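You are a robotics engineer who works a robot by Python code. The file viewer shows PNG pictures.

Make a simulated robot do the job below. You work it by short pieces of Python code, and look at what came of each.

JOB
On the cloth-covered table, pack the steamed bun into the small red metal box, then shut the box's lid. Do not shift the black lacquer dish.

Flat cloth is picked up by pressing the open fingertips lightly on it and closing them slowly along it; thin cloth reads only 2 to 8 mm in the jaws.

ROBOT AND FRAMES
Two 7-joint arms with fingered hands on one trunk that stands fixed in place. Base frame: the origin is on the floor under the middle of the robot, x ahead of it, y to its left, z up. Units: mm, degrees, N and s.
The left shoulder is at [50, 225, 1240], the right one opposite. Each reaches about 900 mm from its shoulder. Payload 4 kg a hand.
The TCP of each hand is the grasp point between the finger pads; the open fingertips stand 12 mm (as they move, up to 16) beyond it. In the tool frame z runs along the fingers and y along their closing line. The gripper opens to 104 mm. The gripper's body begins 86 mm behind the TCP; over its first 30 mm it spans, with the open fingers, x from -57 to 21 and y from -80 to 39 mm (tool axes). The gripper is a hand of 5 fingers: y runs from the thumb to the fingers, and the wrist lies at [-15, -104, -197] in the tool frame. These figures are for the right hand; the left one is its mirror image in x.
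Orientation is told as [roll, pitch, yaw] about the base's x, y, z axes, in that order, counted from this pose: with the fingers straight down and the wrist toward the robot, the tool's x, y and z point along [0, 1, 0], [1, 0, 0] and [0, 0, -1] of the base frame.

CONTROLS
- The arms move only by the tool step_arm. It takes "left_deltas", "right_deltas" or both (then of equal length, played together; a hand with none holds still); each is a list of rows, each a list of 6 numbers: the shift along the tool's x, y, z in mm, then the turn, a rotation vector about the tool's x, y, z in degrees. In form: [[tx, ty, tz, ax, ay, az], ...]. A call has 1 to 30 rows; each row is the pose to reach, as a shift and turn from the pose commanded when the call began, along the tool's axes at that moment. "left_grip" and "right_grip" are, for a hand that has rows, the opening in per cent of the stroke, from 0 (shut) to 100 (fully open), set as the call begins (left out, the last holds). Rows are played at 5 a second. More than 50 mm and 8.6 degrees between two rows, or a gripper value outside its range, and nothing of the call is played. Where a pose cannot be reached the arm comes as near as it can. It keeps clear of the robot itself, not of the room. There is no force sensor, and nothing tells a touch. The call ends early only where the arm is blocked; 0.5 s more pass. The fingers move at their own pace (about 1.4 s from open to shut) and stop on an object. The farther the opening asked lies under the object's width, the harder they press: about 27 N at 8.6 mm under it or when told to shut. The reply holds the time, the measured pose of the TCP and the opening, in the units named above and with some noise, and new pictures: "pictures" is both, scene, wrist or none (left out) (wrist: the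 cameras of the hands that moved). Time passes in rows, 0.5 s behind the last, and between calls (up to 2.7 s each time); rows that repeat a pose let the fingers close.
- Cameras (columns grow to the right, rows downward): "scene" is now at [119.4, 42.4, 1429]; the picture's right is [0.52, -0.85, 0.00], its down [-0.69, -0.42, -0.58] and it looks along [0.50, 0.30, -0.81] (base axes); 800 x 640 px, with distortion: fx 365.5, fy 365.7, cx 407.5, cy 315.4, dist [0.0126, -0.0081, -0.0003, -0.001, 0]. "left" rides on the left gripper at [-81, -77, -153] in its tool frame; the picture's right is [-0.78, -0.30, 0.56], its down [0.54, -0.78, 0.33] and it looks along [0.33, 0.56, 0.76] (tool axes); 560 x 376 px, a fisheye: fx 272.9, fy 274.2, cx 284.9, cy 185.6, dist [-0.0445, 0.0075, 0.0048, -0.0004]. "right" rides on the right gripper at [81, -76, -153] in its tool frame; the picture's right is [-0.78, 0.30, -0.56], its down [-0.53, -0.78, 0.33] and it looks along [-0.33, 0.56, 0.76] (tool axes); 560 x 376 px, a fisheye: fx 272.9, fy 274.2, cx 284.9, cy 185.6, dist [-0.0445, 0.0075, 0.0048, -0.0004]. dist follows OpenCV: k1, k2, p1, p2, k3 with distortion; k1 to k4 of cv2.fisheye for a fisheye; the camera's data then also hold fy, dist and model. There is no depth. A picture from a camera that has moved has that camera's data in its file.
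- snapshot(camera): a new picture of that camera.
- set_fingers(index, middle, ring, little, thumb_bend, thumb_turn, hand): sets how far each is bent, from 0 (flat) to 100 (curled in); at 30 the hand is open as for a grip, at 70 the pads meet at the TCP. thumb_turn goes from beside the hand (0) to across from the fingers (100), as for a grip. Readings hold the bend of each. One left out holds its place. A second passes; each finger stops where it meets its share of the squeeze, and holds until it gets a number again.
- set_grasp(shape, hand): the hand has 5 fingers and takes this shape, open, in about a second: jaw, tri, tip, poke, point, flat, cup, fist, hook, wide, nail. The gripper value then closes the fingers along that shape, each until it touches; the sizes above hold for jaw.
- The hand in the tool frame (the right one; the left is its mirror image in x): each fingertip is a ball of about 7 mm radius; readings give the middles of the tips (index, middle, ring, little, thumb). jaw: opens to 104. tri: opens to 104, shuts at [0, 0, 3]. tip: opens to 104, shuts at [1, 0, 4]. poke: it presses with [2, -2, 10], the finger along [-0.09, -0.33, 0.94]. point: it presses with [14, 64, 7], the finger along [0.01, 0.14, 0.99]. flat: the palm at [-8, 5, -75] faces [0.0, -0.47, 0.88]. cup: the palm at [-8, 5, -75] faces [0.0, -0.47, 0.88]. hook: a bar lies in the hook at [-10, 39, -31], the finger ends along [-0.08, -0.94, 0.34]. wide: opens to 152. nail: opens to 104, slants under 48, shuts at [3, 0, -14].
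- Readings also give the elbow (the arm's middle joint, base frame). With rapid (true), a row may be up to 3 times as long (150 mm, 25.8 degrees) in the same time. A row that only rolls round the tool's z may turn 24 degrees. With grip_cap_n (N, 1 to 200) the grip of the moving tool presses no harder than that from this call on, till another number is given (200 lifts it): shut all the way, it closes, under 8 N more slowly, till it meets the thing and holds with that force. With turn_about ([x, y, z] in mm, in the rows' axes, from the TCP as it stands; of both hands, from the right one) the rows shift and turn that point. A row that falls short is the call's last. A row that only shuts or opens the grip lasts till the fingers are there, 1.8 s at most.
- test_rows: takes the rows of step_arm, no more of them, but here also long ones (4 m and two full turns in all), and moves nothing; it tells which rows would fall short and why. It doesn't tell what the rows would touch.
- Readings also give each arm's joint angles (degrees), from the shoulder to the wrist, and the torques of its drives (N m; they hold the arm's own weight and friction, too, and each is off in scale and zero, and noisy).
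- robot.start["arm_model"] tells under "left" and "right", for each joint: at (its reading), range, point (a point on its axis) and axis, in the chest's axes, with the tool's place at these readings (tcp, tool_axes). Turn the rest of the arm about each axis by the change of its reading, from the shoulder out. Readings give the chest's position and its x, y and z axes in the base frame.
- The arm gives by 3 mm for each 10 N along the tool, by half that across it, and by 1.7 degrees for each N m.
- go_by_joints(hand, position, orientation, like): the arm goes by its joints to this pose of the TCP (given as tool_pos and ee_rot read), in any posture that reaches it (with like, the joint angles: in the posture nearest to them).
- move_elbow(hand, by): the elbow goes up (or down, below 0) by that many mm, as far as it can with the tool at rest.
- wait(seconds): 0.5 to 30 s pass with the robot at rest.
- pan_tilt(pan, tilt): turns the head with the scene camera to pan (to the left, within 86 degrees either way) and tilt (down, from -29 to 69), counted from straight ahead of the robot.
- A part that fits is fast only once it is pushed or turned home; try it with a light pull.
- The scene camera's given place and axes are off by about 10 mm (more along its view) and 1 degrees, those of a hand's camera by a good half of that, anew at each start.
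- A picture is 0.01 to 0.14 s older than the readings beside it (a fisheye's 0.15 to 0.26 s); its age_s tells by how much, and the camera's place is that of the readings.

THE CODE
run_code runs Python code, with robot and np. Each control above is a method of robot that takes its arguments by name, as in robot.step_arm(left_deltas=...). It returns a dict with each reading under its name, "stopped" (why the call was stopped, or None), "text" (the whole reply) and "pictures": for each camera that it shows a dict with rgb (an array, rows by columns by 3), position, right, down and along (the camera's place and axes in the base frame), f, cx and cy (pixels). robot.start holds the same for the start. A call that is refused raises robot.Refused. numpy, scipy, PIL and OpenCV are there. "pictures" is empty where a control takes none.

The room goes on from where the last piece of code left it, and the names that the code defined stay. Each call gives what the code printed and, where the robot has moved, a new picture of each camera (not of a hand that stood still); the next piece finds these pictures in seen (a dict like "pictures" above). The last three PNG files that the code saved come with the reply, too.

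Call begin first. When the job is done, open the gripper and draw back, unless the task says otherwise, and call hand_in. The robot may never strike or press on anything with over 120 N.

Request:
begin()

```text
The code runs in /workdir/runs/start0.
t: 0.0
left_tool_pos: [473.7, 429.3, 1074.4]
left_ee_rot: [0.0, 0.0, 23.8]
left_gripper_width: 103.2
left_shape: jaw
left_bend: [30.0, 30.0, 30.0, 30.0, 30.0, 97.0]
left_fingertips: [[-6.2, 57.8, 2.7], [11.1, 58.1, 3.4], [27.8, 59.6, -0.1], [42.4, 56.4, -19.4], [0.3, -58.9, 2.1]]
left_joint angles: [25.1, 76.8, -12.0, 121.3, 55.6, -87.0, 54.6]
left_joint torques: [9.48, 15.05, 6.7, 0.91, -0.47, 0.39, 0.02]
left_elbow: [102.1, 566.5, 1169.5]
right_tool_pos: [511.5, -0.3, 1028.6]
right_ee_rot: [0.0, 0.1, 23.8]
right_gripper_width: 103.8
right_shape: jaw
right_bend: [30.0, 30.0, 30.0, 30.0, 30.0, 97.0]
right_fingertips: [[6.3, 58.7, 3.5], [-10.4, 58.9, 4.0], [-27.4, 59.3, 0.0], [-43.3, 56.7, -18.2], [0.2, -58.0, 2.0]]
right_joint angles: [66.2, 25.5, -65.4, 113.1, 44.6, -88.0, 51.5]
right_joint torques: [20.61, -1.4, 5.87, 1.18, -0.88, 0.61, 0.04]
right_elbow: [349.7, -358.8, 1114.4]
chest position: [0.5, -0.4, 1239.4]
chest axes: [[1.0, 0.0, 0.0], [0.0, 1.0, 0.0], [0.0, 0.0, 1.0]]
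head pan, tilt: [31.4, 54.4]
at 0 s; pictures: scene, right, left
```

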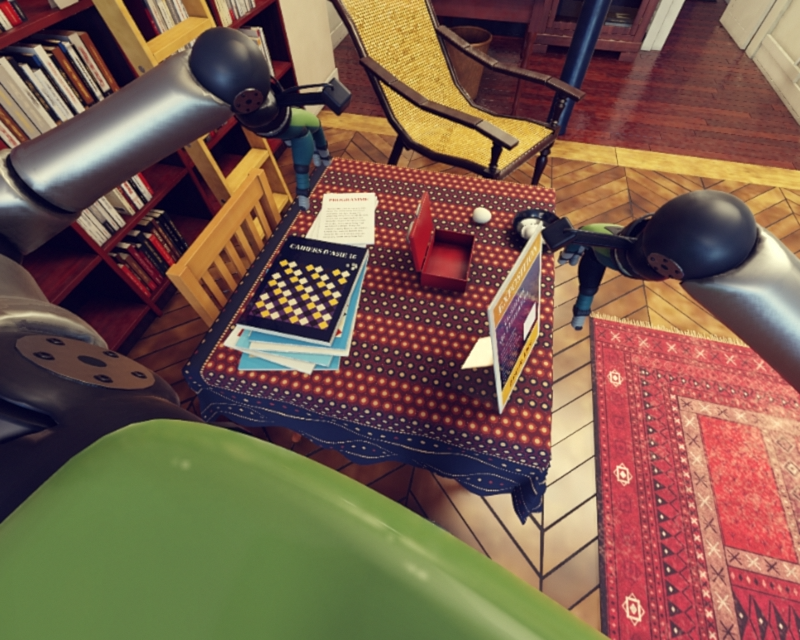

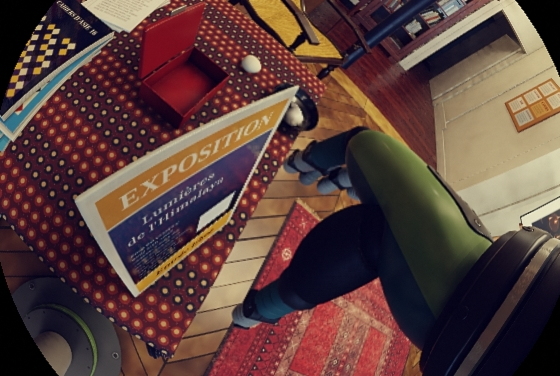

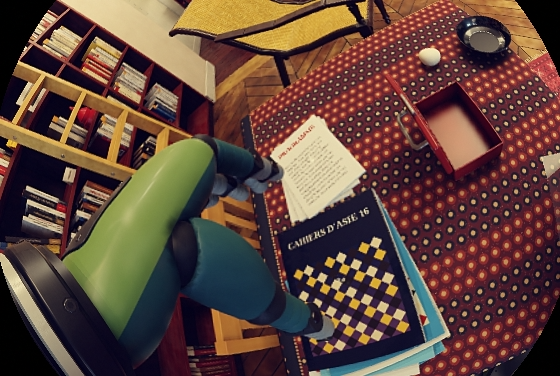

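```python
from PIL import Image
import cv2, json
print(robot.start.keys())
for k,v in robot.start['pictures'].items():
    print(k,{a:(b if a!='rgb' else b.shape) for a,b in v.items()})
print(robot.start['arm_model'])
def crop(p,box,s,name):
    im=Image.fromarray(p['rgb']).crop(box); im=im.resize((im.width*s,im.height*s),Image.BICUBIC); im.save(name)
P=robot.start['pictures']
crop(P['scene'],(380,160,600,340),5,'a.png')
crop(P['left'],(370,0,560,190),5,'b.png')
crop(P['right'],(120,0,340,160),5,'c.png')
```

```text
dict_keys(['stopped', 'text', 't', 'left_tool_pos', 'left_ee_rot', 'left_gripper_width', 'left_shape', 'left_bend', 'left_fingertips', 'left_joint angles', 'left_joint torques', 'left_elbow', 'right_tool_pos', 'right_ee_rot', 'right_gripper_width', 'right_shape', 'right_bend', 'right_fingertips', 'right_joint angles', 'right_joint torques', 'right_elbow', 'chest position', 'chest axes', 'head pan, tilt', 'pictures', 'arm_model'])
scene {'position': array([ 119.4,   42.4, 1429. ]), 'right': array([ 0.5215, -0.8533,  0.    ]), 'down': array([-0.6942, -0.4242, -0.5815]), 'along': array([ 0.4962,  0.3032, -0.8135]), 'f': 365.5, 'cx': 407.5, 'cy': 315.4, 'fy': 365.7, 'dist': array([ 0.0126, -0.0081, -0.0003, -0.001 ,  0.    ]), 'model': 'radial', 'age_s': 0.014, 'rgb': (640, 800, 3)}
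right {'position': array([ 408.2,   44. , 1183.7]), 'right': array([ 0.5843, -0.5913,  0.5558]), 'down': array([-0.4961, -0.8023, -0.3318]), 'along': array([ 0.6421, -0.0819, -0.7622]), 'f': 272.9, 'cx': 284.9, 'cy': 185.6, 'fy': 274.2, 'dist': array([-0.0445,  0.0075,  0.0048, -0.0004]), 'model': 'fisheye', 'age_s': 0.212, 'rgb': (376, 560, 3)}
left {'position': array([ 436.4,  322.9, 1227.9]), 'right': array([ 0.0429, -0.8297, -0.5567]), 'down': array([-0.9264,  0.1756, -0.3331]), 'along': array([ 0.374,  0.53 , -0.761]), 'f': 272.9, 'cx': 284.9, 'cy': 185.6, 'fy': 274.2, 'dist': array([-0.0445,  0.0075,  0.0048, -0.0004]), 'model': 'fisheye', 'age_s': 0.206, 'rgb': (376, 560, 3)}
{'left': {'at': [25.1, 76.79, -12.0, 121.3, 55.59, -86.96, 54.64], 'range': [[-66.0, 170.0], [-23.0, 147.0], [-147.0, 147.0], [2.0, 144.0], [-164.0, 164.0], [-115.0, 115.0], [-172.0, 172.0]], 'point': [[50.0, 155.0, 0.0], [50.0, 225.0, 0.0], [60.2, 327.2, -21.7], [103.4, 564.8, -67.8], [197.5, 523.2, -36.7], [372.5, 400.6, 31.9], [402.8, 414.0, -12.0]], 'axis': [[0.0, -1.0, 0.0], [0.9055, 0.0, 0.4243], [-0.0969, -0.9735, 0.2069], [0.2157, -0.2235, -0.9505], [-0.7799, 0.5463, -0.3055], [-0.3628, -0.7922, -0.4906], [-0.5507, -0.2425, 0.7987]], 'slides': [False, False, False, False, False, False, False], 'tcp': [474.1, 429.0, -165.4], 'tool_axes': [[-0.4031, 0.9152, -0.0001], [0.9152, 0.4031, -0.0001], [-0.0001, -0.0001, -1.0]]}, 'right': {'at': [66.2, 25.53, -65.45, 113.15, 44.57, -88.02, 51.45], 'range': [[-66.0, 170.0], [-23.0, 147.0], [-147.0, 147.0], [2.0, 144.0], [-164.0, 164.0], [-115.0, 115.0], [-172.0, 172.0]], 'point': [[50.0, -155.0, 0.0], [50.0, -225.0, 0.0], [136.7, -270.2, -38.2], [349.5, -359.4, -123.0], [385.7, -263.3, -91.3], [421.4, -55.9, -13.4], [451.7, -42.6, -57.3]], 'axis':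 [[0.0, -1.0, 0.0], [-0.4036, 0.0, -0.9149], [0.8256, -0.4309, -0.3642], [0.2033, -0.3749, 0.9045], [0.1594, 0.9241, 0.3473], [0.8228, -0.3188, 0.4706], [0.5508, 0.2425, -0.7987]], 'slides': [False, False, False, False, False, False, False], 'tcp': [511.0, -0.1, -210.6], 'tool_axes': [[-0.4028, 0.9153, 0.0001], [0.9153, 0.4028, -0.0001], [-0.0001, 0.0001, -1.0]]}}
at 0 s; pictures: a.png, b.png, c.png
```

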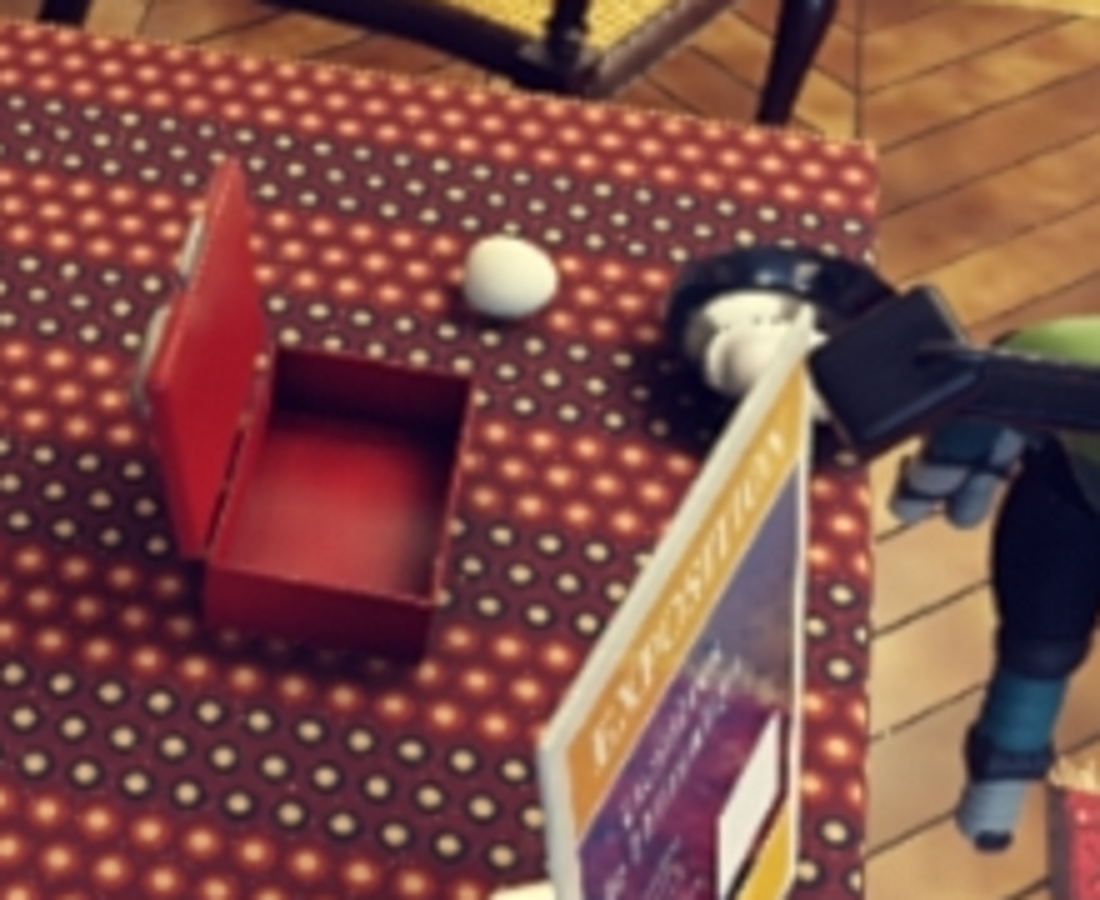

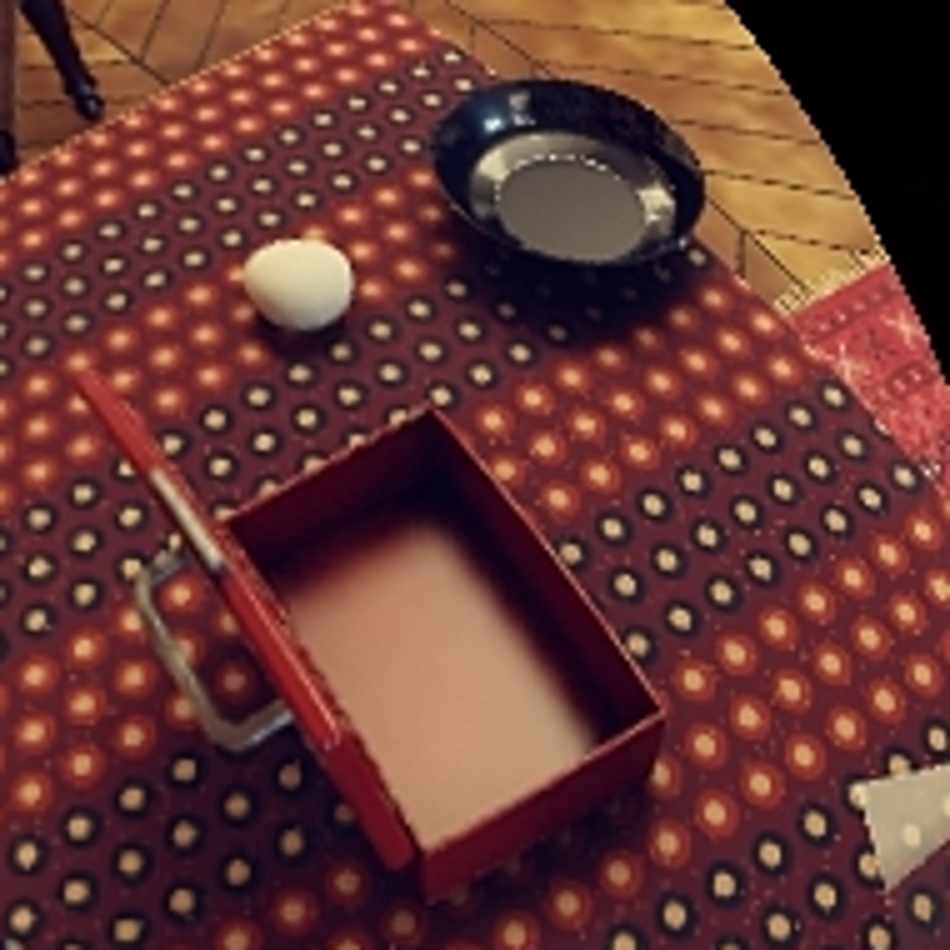

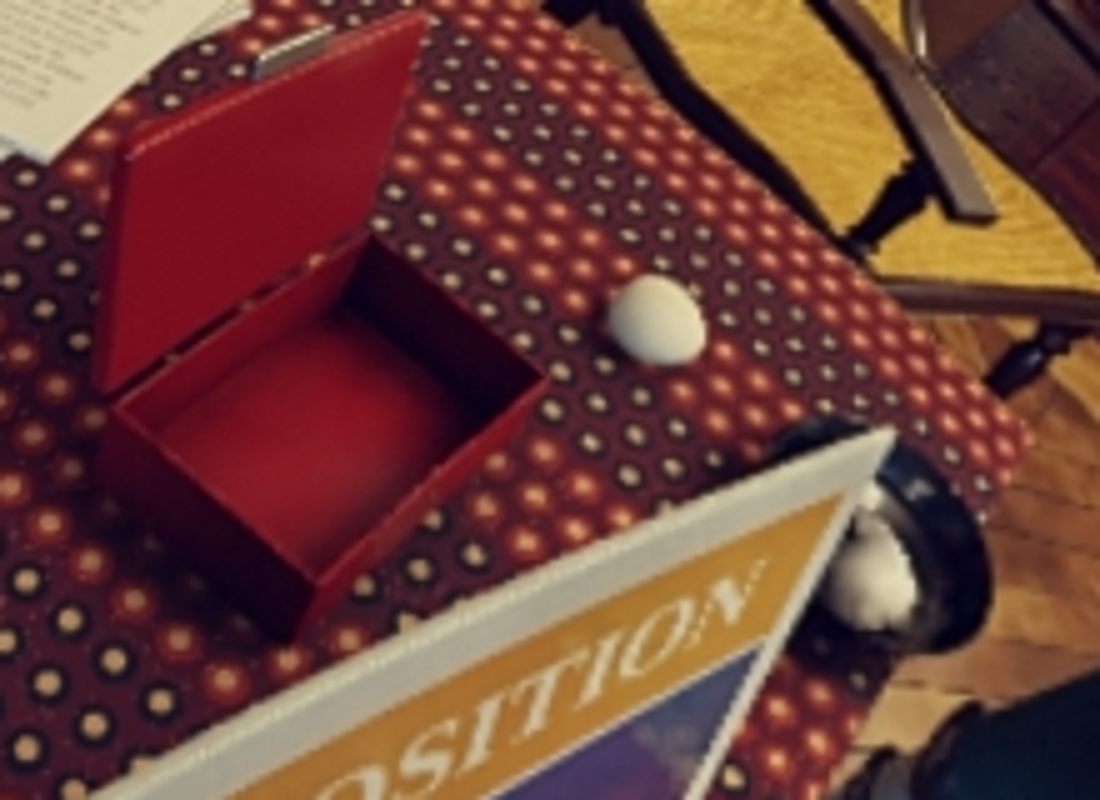

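```python
from scipy.spatial.transform import Rotation as Rot
from scipy.optimize import least_squares
np.set_printoptions(precision=1,suppress=True,linewidth=150)
def KD(p):
    return np.array([[p['f'],0,p['cx']],[0,p.get('fy',p['f']),p['cy']],[0,0,1.]]),np.array(p['dist'],float)
def RC(p): return np.array([p['right'],p['down'],p['along']]).T
def ray(p,uv):
    K,D=KD(p); a=np.array([[uv]],float)
    n=(cv2.fisheye.undistortPoints(a,K,D) if p['model']=='fisheye' else cv2.undistortPoints(a,K,D))[0,0]
    d=RC(p)@np.array([n[0],n[1],1]); return np.array(p['position'],float),d/np.linalg.norm(d)
def proj(p,X):
    K,D=KD(p); X=np.atleast_2d(np.array(X,float)); c=(X-p['position'])@RC(p)
    if p['model']=='fisheye': u=cv2.fisheye.projectPoints(c[None],np.zeros(3),np.zeros(3),K,D)[0][0]
    else: u=cv2.projectPoints(c,np.zeros(3),np.zeros(3),K,D)[0][:,0]
    return u
def tri(obs):
    A=np.zeros((3,3));b=np.zeros(3);R=[ray(p,uv) for p,uv in obs]
    for o,d in R:
        M=np.eye(3)-np.outer(d,d);A+=M;b+=M@o
    X=np.linalg.solve(A,b)
    return X,np.array([np.linalg.norm(np.cross(X-o,d)) for o,d in R])
def onz(p,uv,z):
    o,d=ray(p,uv); return o+d*(z-o[2])/d[2]
S,L,Rr=P['scene'],P['left'],P['right']
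s=lambda x,y:(S,(380+x/5-.5,160+y/5-.5)); l=lambda x,y:(L,(370+x/5-.5,y/5-.5)); r=lambda x,y:(Rr,(120+x/5-.5,y/5-.5))
pts={'bun':[s(510,277),l(299,284),r(657,321)],
'rim far right':[s(472,378),l(430,408),r(547,376)],
'rim near right':[s(436,603),l(664,712),r(316,586)],
'rim near left':[s(210,563),l(420,852),r(112,405)],
'rim far left':[s(276,347),l(224,522),r(371,233)],
'bottom near right':[s(422,660),r(292,645)],
'bottom near left':[s(207,625),l(430,905)],
'lid far top':[s(234,160),l(83,374),r(424,15)],
'lid near top':[s(152,385),l(335,745),r(130,150)],
'poster far top':[s(808,312),r(893,430)],
'poster near top':[s(542,750),(Rr,(75,197))],
'table corner':[s(877,145),r(1035,435)],
'dish':[s(785,335),l(568,172)]}
for k,v in pts.items(): print(k,*tri(v))
```

```text
bun [868.1 269.7 803.3] [9.2 1.8 7.8]
rim far right [761.8 243.8 831.1] [8.6 1.9 7.5]
rim near right [626.3 198.9 830.3] [6.6 1.3 7. ]
rim near left [599.1 294.7 827.5] [6.4 1.9 5.7]
rim far left [734.1 334.9 829.9] [7.8 2.7 6.1]
bottom near right [631.9 202.1 783.6] [6.7 6.7]
bottom near left [589.6 292.8 805.1] [1.8 1.8]
lid far top [734.  362.8 922.6] [8.7 3.4 5.9]
lid near top [593.2 318.8 922.9] [8.4 3.2 5.8]
poster far top [703.1 110.5 978. ] [1.3 1.3]
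poster near top [ 412.1   96.1 1047.9] [4.4 4.4]
table corner [1420.4  187.6  588.2] [1.3 1.3]
dish [864.6 135.1 837.1] [1.1 1.1]
at 0 s; pictures: none, as the robot has not moved
```

```python
X,e=tri([s(745,360),r(872,580)]);print(X,e,proj(L,X))
crop(P['scene'],(170,130,620,530),3,'a.png')
crop(P['left'],(230,0,560,376),3,'b.png')
crop(P['right'],(0,0,340,376),3,'c.png')
```

```text
[-3807.2  -525.8  4666.8] [10.8 10.8] [[356.5  49.3]]
at 0 s; pictures: a.png, b.png, c.png
```

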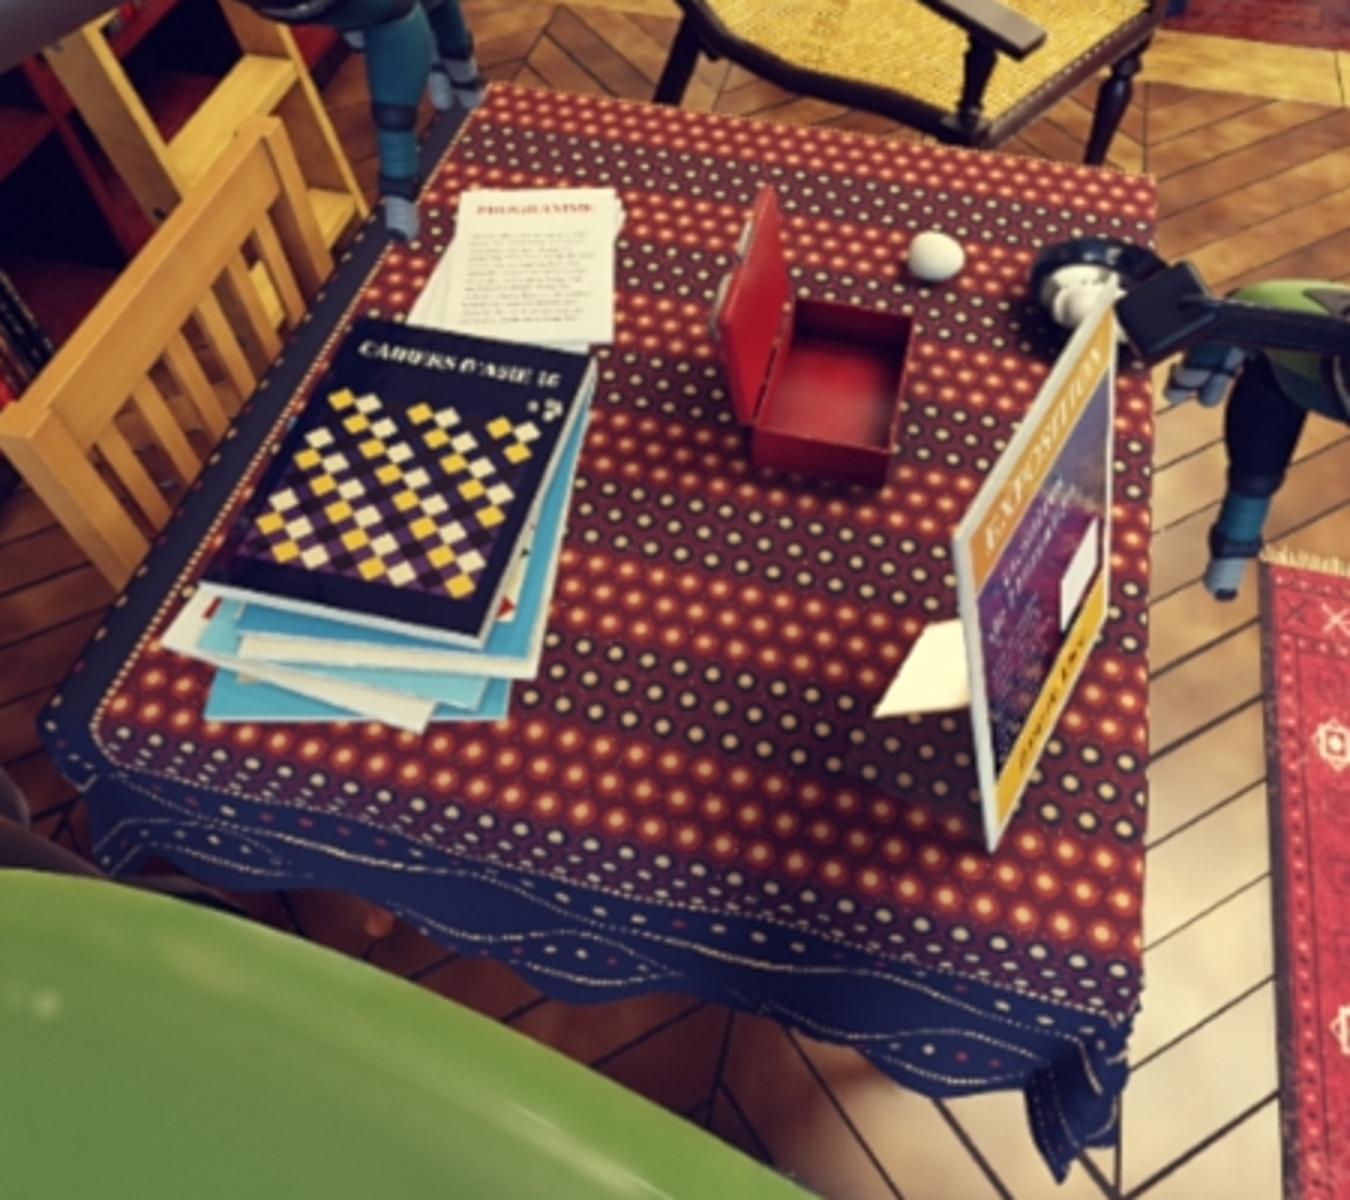

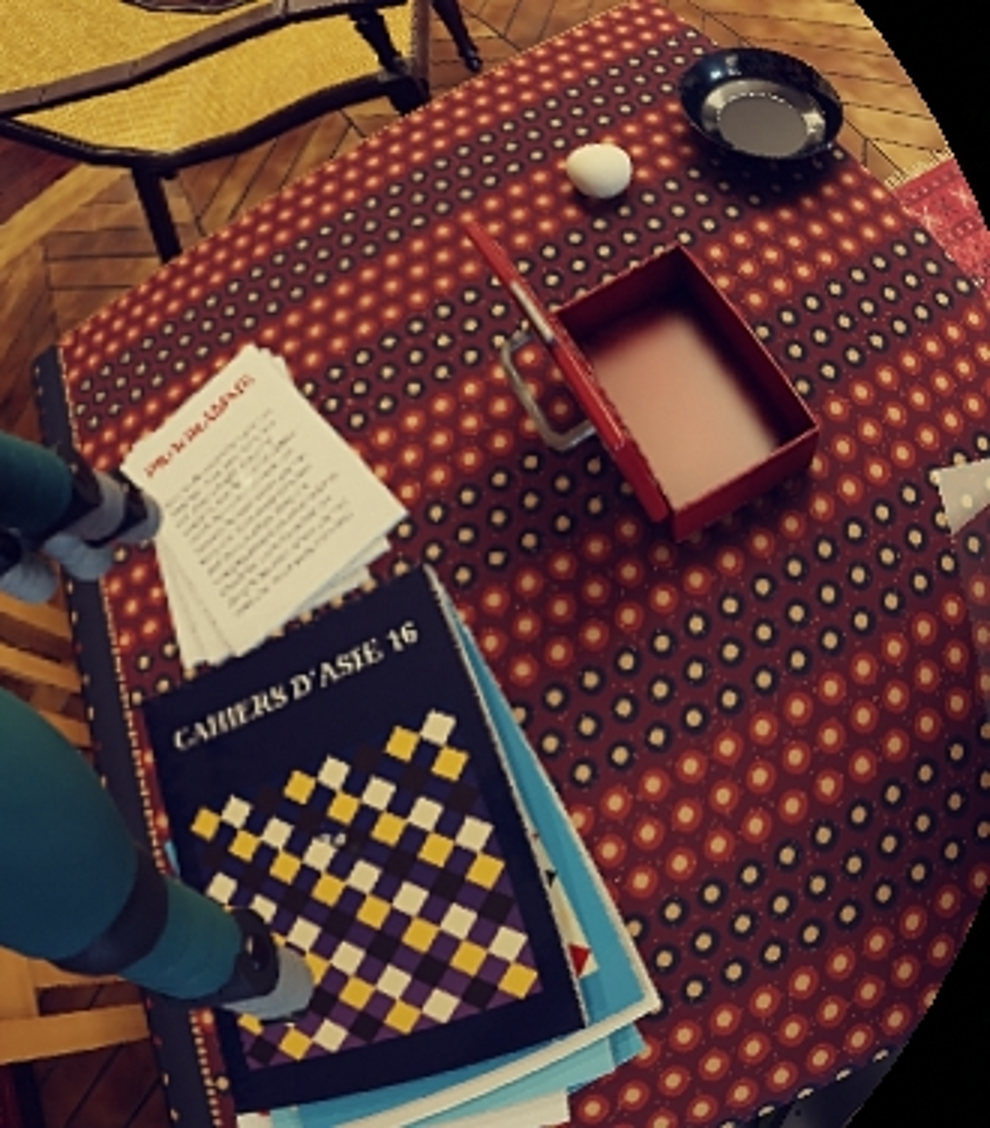

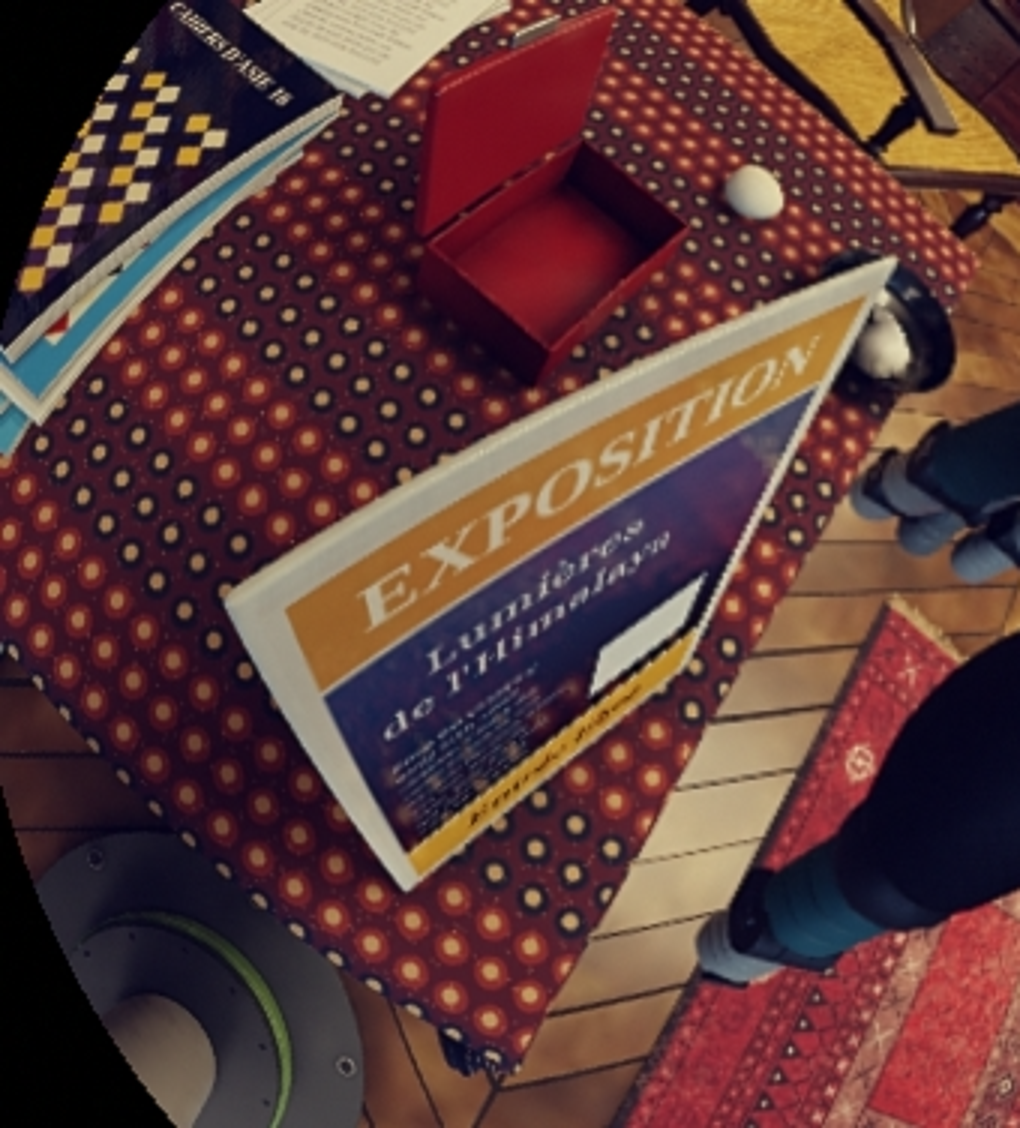

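```python
R0=np.array([[0,1,0],[1,0,0],[0,0,-1.]]).T
def Rof(rpy): return Rot.from_euler('xyz',rpy,degrees=True).as_matrix()@R0
def rpyof(R): return Rot.from_matrix(R@R0.T).as_euler('xyz',degrees=True)
last=dict(robot.start)
cmd={h:(np.array(last[h+'_tool_pos'],float),Rof(last[h+'_ee_rot'])) for h in('left','right')}
def meas(h,r=None):
    r=r or last; return np.array(r[h+'_tool_pos'],float),Rof(r[h+'_ee_rot'])
def rows_for(h,way,step=30,astep=6):
    p0,Ra=cmd[h]; rows=[]; p,R=p0,Ra
    for (p1,R1) in way:
        p1=np.array(p1,float); rv=Rot.from_matrix(R.T@R1).as_rotvec()
        n=max(1,int(np.ceil(max(np.linalg.norm(p1-p)/step,np.degrees(np.linalg.norm(rv))/astep)-1e-6)))
        for i in range(1,n+1):
            pi=p+(p1-p)*i/n; Ri=R@Rot.from_rotvec(rv*i/n).as_matrix()
            rows.append([float(x) for x in list(Ra.T@(pi-p0))+list(Rot.from_matrix(Ra.T@Ri).as_rotvec(degrees=True))])
        p,R=p1,R1
    return rows
def show(h,r=None):
    r=r or last
    print('t',r['t'],'stopped',r['stopped'],'pos',r[h+'_tool_pos'],'rot',r[h+'_ee_rot'],'w',r[h+'_gripper_width'],'\n  q',r[h+'_joint angles'],'tq',r[h+'_joint torques'],'elbow',r[h+'_elbow'])
def move(h,way,step=30,astep=6,grip=None,pictures='none',hold=0,**kw):
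    global last
    rows=rows_for(h,way,step,astep); rows+= [rows[-1]]*hold
    assert len(rows)<=30,len(rows)
    a={h+'_deltas':rows}
    if grip is not None: a[h+'_grip']=grip
    r=robot.step_arm(pictures=pictures,**a,**kw); last=r
    cmd[h]=(np.array(way[-1][0],float),way[-1][1])
    pm,Rm=meas(h)
    e=np.linalg.norm(pm-cmd[h][0]); ea=np.degrees(np.linalg.norm(Rot.from_matrix(Rm.T@cmd[h][1]).as_rotvec()))
    show(h); print('  err',round(e,1),round(ea,1))
    if r['stopped'] or e>6 or ea>3: print(r['text'])
    return r
def test(h,way,step=45,astep=8):
    r=robot.test_rows(**{h+'_deltas':rows_for(h,way,step,astep)}); return r['text']
way=[([473,400,1090],Rof([0,0,-35]))]
print(test('left',way))
```

```text
every row is in reach
left fingertips at the last pose, as now bent (base frame): [[517.0, 361.0, 1087.0], [528.0, 375.0, 1086.0], [539.0, 388.0, 1090.0], [545.0, 402.0, 1109.0], [425.0, 434.0, 1088.0]]
at 0 s; pictures: scene
```

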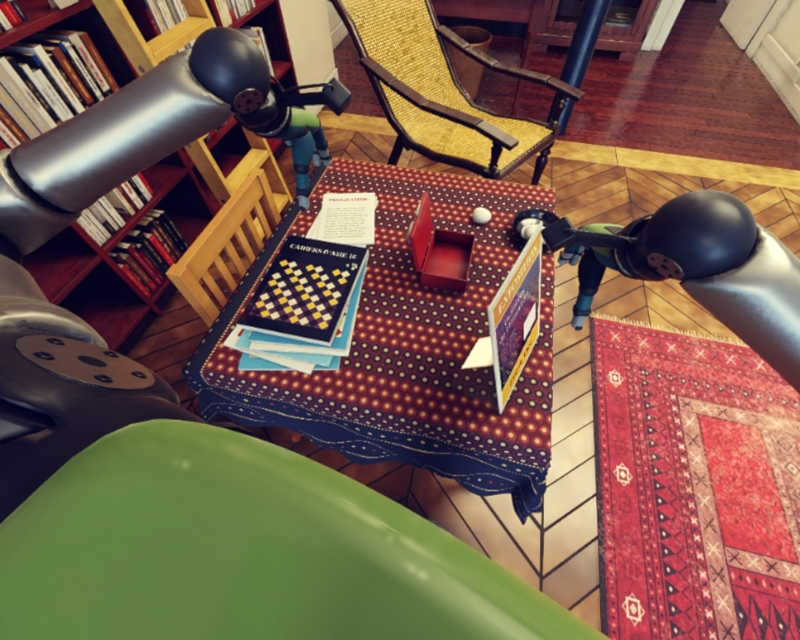

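```python
r=move('left',way,hold=1)
V1=robot.snapshot(camera='left')['pictures']['left']
crop(V1,(0,0,560,376),2,'a.png')
```

```text
t 2.4 stopped None pos [474.3, 399.0, 1090.1] rot [-0.2, -0.1, -35.2] w 103.2 
  q [24.0, 77.6, -7.1, 108.7, 93.4, -73.8, -13.8] tq [10.08, 16.28, 6.79, 0.63, 0.32, 0.58, 0.03] elbow [99.2, 568.0, 1176.0]
  err 1.6 0.3
at 2 s; pictures: scene, left, a.png
```

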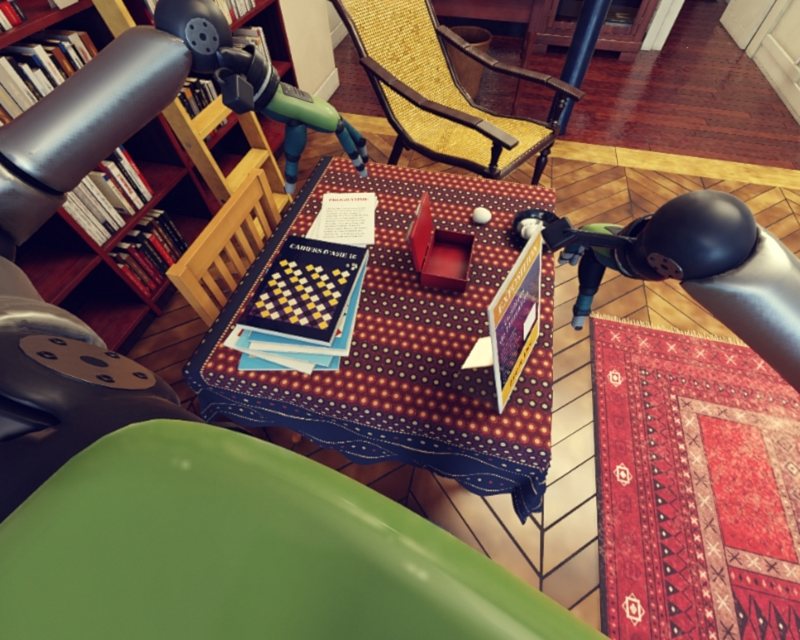

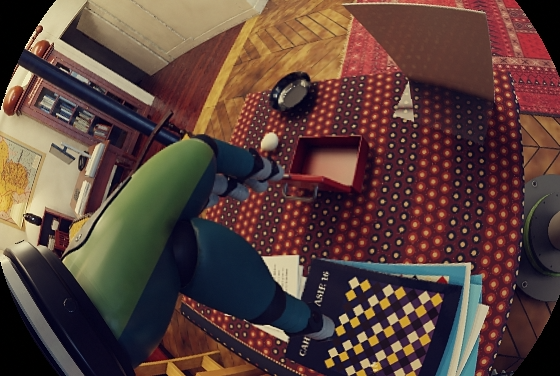

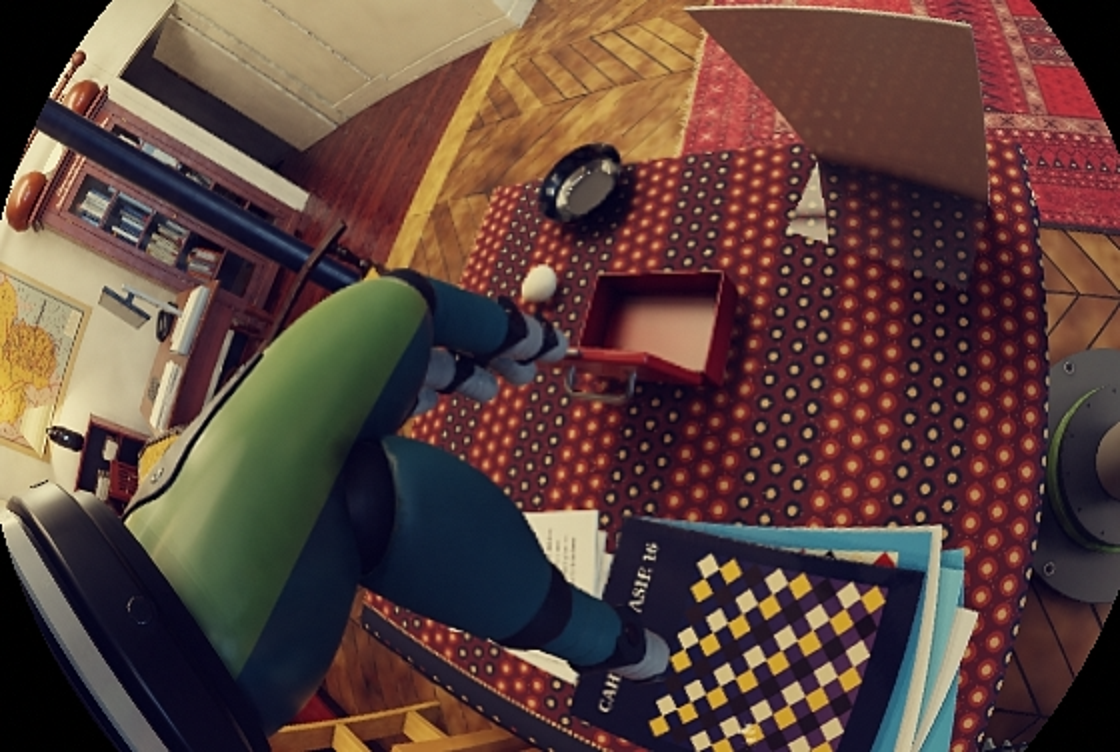

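```python
v=lambda x,y:(V1,(x/2-.5,y/2-.5))
print(tri([l(299,284),v(540,283)]), tri([s(510,277),l(299,284),r_(657,321),v(540,283)]) if False else '')
way=[([640,370,1070],Rof([0,-15,-15]))]
print(test('left',way))
r=move('left',way,hold=1)
V2=robot.snapshot(camera='left')['pictures']['left']
crop(V2,(200,0,560,280),4,'a.png')
```

```text
(array([885.7, 262.1, 776.9]), array([6.8, 6.8])) 
every row is in reach
left fingertips at the last pose, as now bent (base frame): [[694.0, 349.0, 1082.0], [699.0, 365.0, 1082.0], [704.0, 382.0, 1086.0], [700.0, 398.0, 1103.0], [586.0, 384.0, 1053.0]]
t 4.2 stopped None pos [640.9, 368.9, 1069.9] rot [0.0, -15.1, -15.2] w 103.9 
  q [42.5, 53.6, -21.6, 94.7, 60.6, -64.4, 3.2] tq [15.61, 11.01, 7.06, 3.87, -0.07, 0.8, 0.05] elbow [206.6, 502.6, 1094.3]
  err 1.4 0.2
at 4 s; pictures: scene, left, a.png
```

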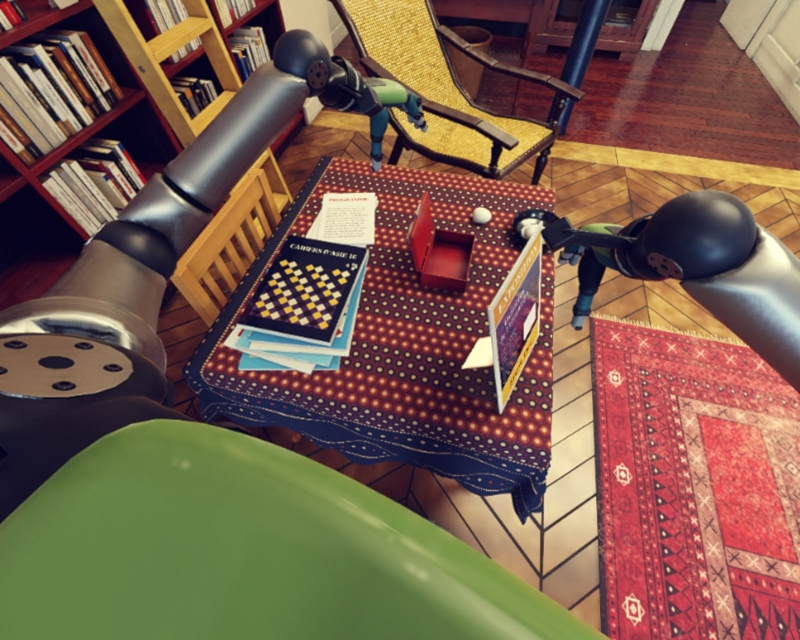

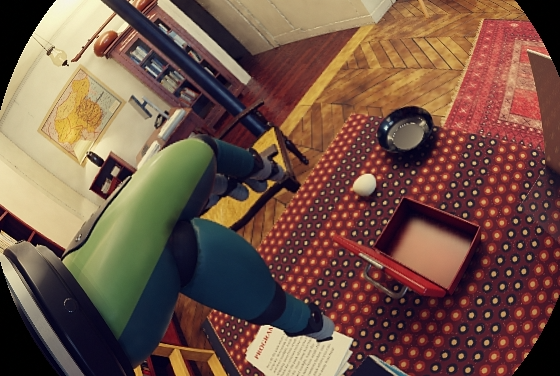

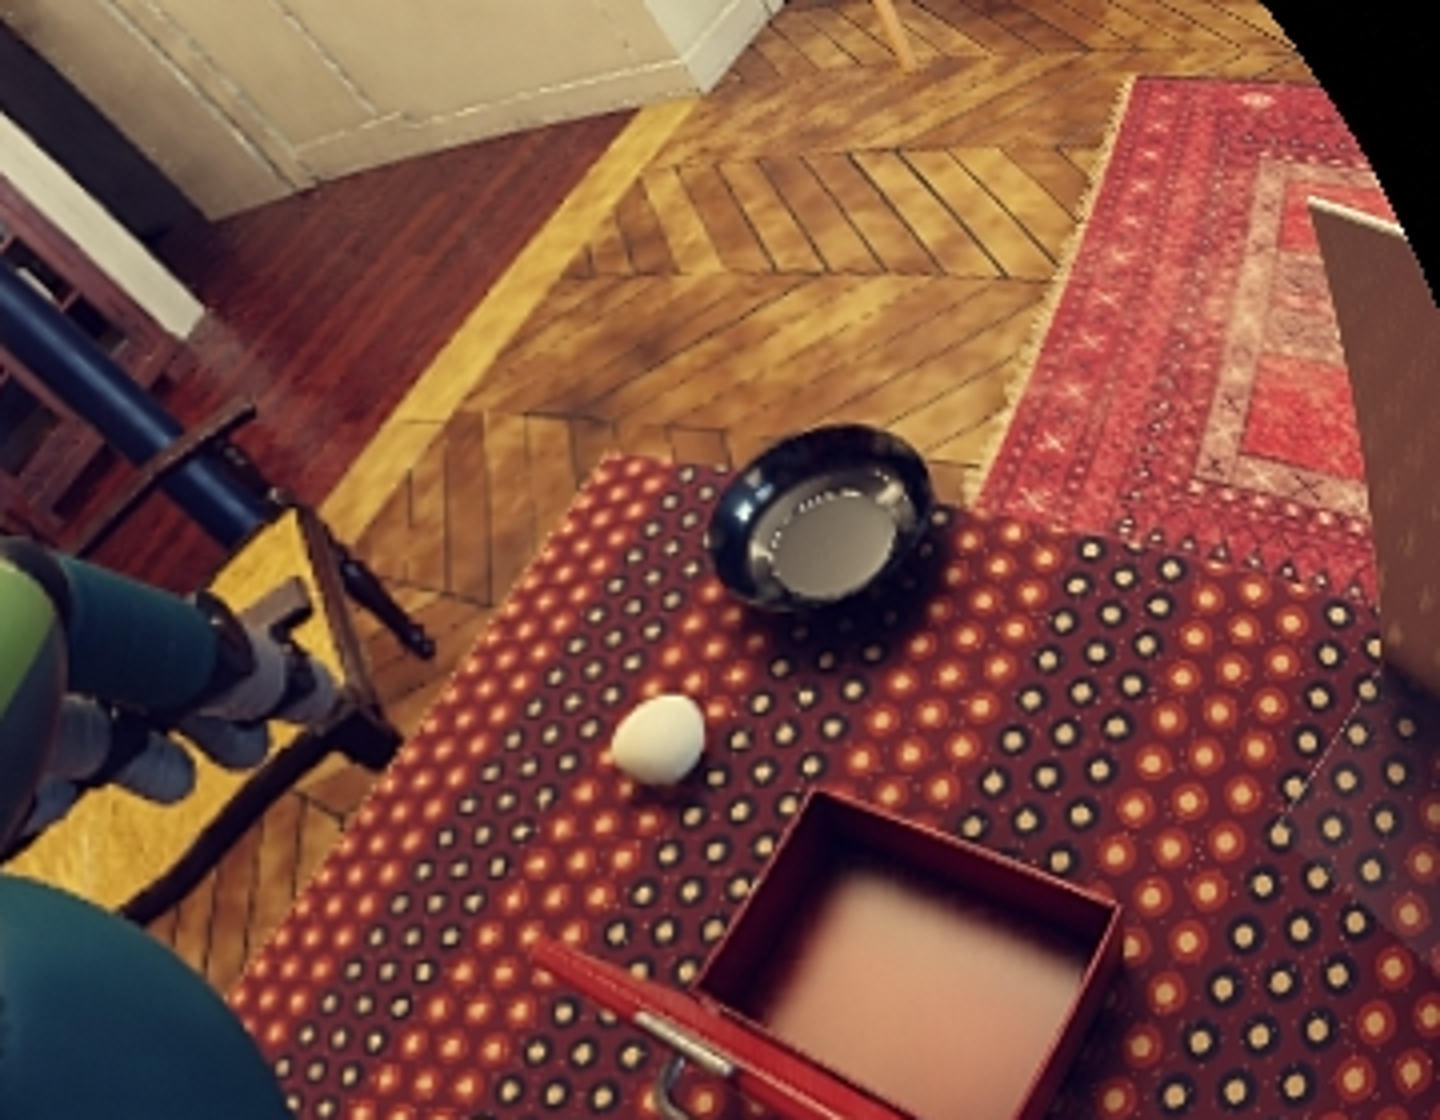

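```python
w=lambda x,y:(V2,(200+x/4-.5,y/4-.5))
rr=lambda x,y:(Rr,(120+x/5-.5,y/5-.5))
for k,o in {'bun':[l(299,284),v(540,283),w(658,740)],'rimFR':[l(430,408),v(599,273),w(815,790)],'rimNR':[l(664,712),v(724,271),w(1118,903)],'lidF':[l(83,374),w(533,950)]}.items():
    print(k,*tri(o), *tri([o[0],o[-1]]))
print(tri([s(510,277),w(658,740)]),tri([rr(657,321),w(658,740)]))
for p in (L,V1,V2): print(p['position'],p['along'],p['age_s'])
```

```text
bun [865.4 269.5 798. ] [5.6 9.7 7.6] [827.  277.5 843.9] [4.2 4.2]
rimFR [773.8 239.7 808. ] [6.2 8.2 7. ] [741.7 251.4 856.2] [4.4 4.4]
rimNR [648.3 183.4 771.8] [7.1 5.5 5.7] [629.9 201.  824.5] [4.4 4.4]
lidF [689.3 356.6 969.4] [2.9 2.9] [689.3 356.6 969.4] [2.9 2.9]
(array([861.2, 276.1, 812.1]), array([4., 4.])) (array([885.3, 274.3, 780.7]), array([0.6, 0.6]))
[ 436.4  322.9 1227.9] [ 0.4  0.5 -0.8] 0.206
[ 363.8  377.8 1243.5] [ 0.6 -0.1 -0.8] 0.181
[ 509.4  321.6 1197.5] [ 0.8  0.1 -0.6] 0.181
at 4 s; pictures: none, as the robot has not moved
```

```python
def ortho(p,z,xr=(200,1050),yr=(-100,750),res=1.0):
    xs=np.arange(xr[1],xr[0],-res); ys=np.arange(yr[1],yr[0],-res)
    Y,X=np.meshgrid(ys,xs); pts=np.stack([X.ravel(),Y.ravel(),np.full(X.size,z)],1)
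    u=proj(p,pts).reshape(X.shape+(2,)).astype(np.float32)
    return cv2.remap(p['rgb'],u[...,0],u[...,1],cv2.INTER_CUBIC)
O=[ortho(p,780) for p in (S,L,Rr,V1,V2)]
O.append(O[0]*0)
Image.fromarray(np.vstack([np.hstack(O[:2]),np.hstack(O[3:5])])).save('a.png')
Image.fromarray(O[2]).save('b.png')
```

```text
at 4 s; pictures: a.png, b.png
```

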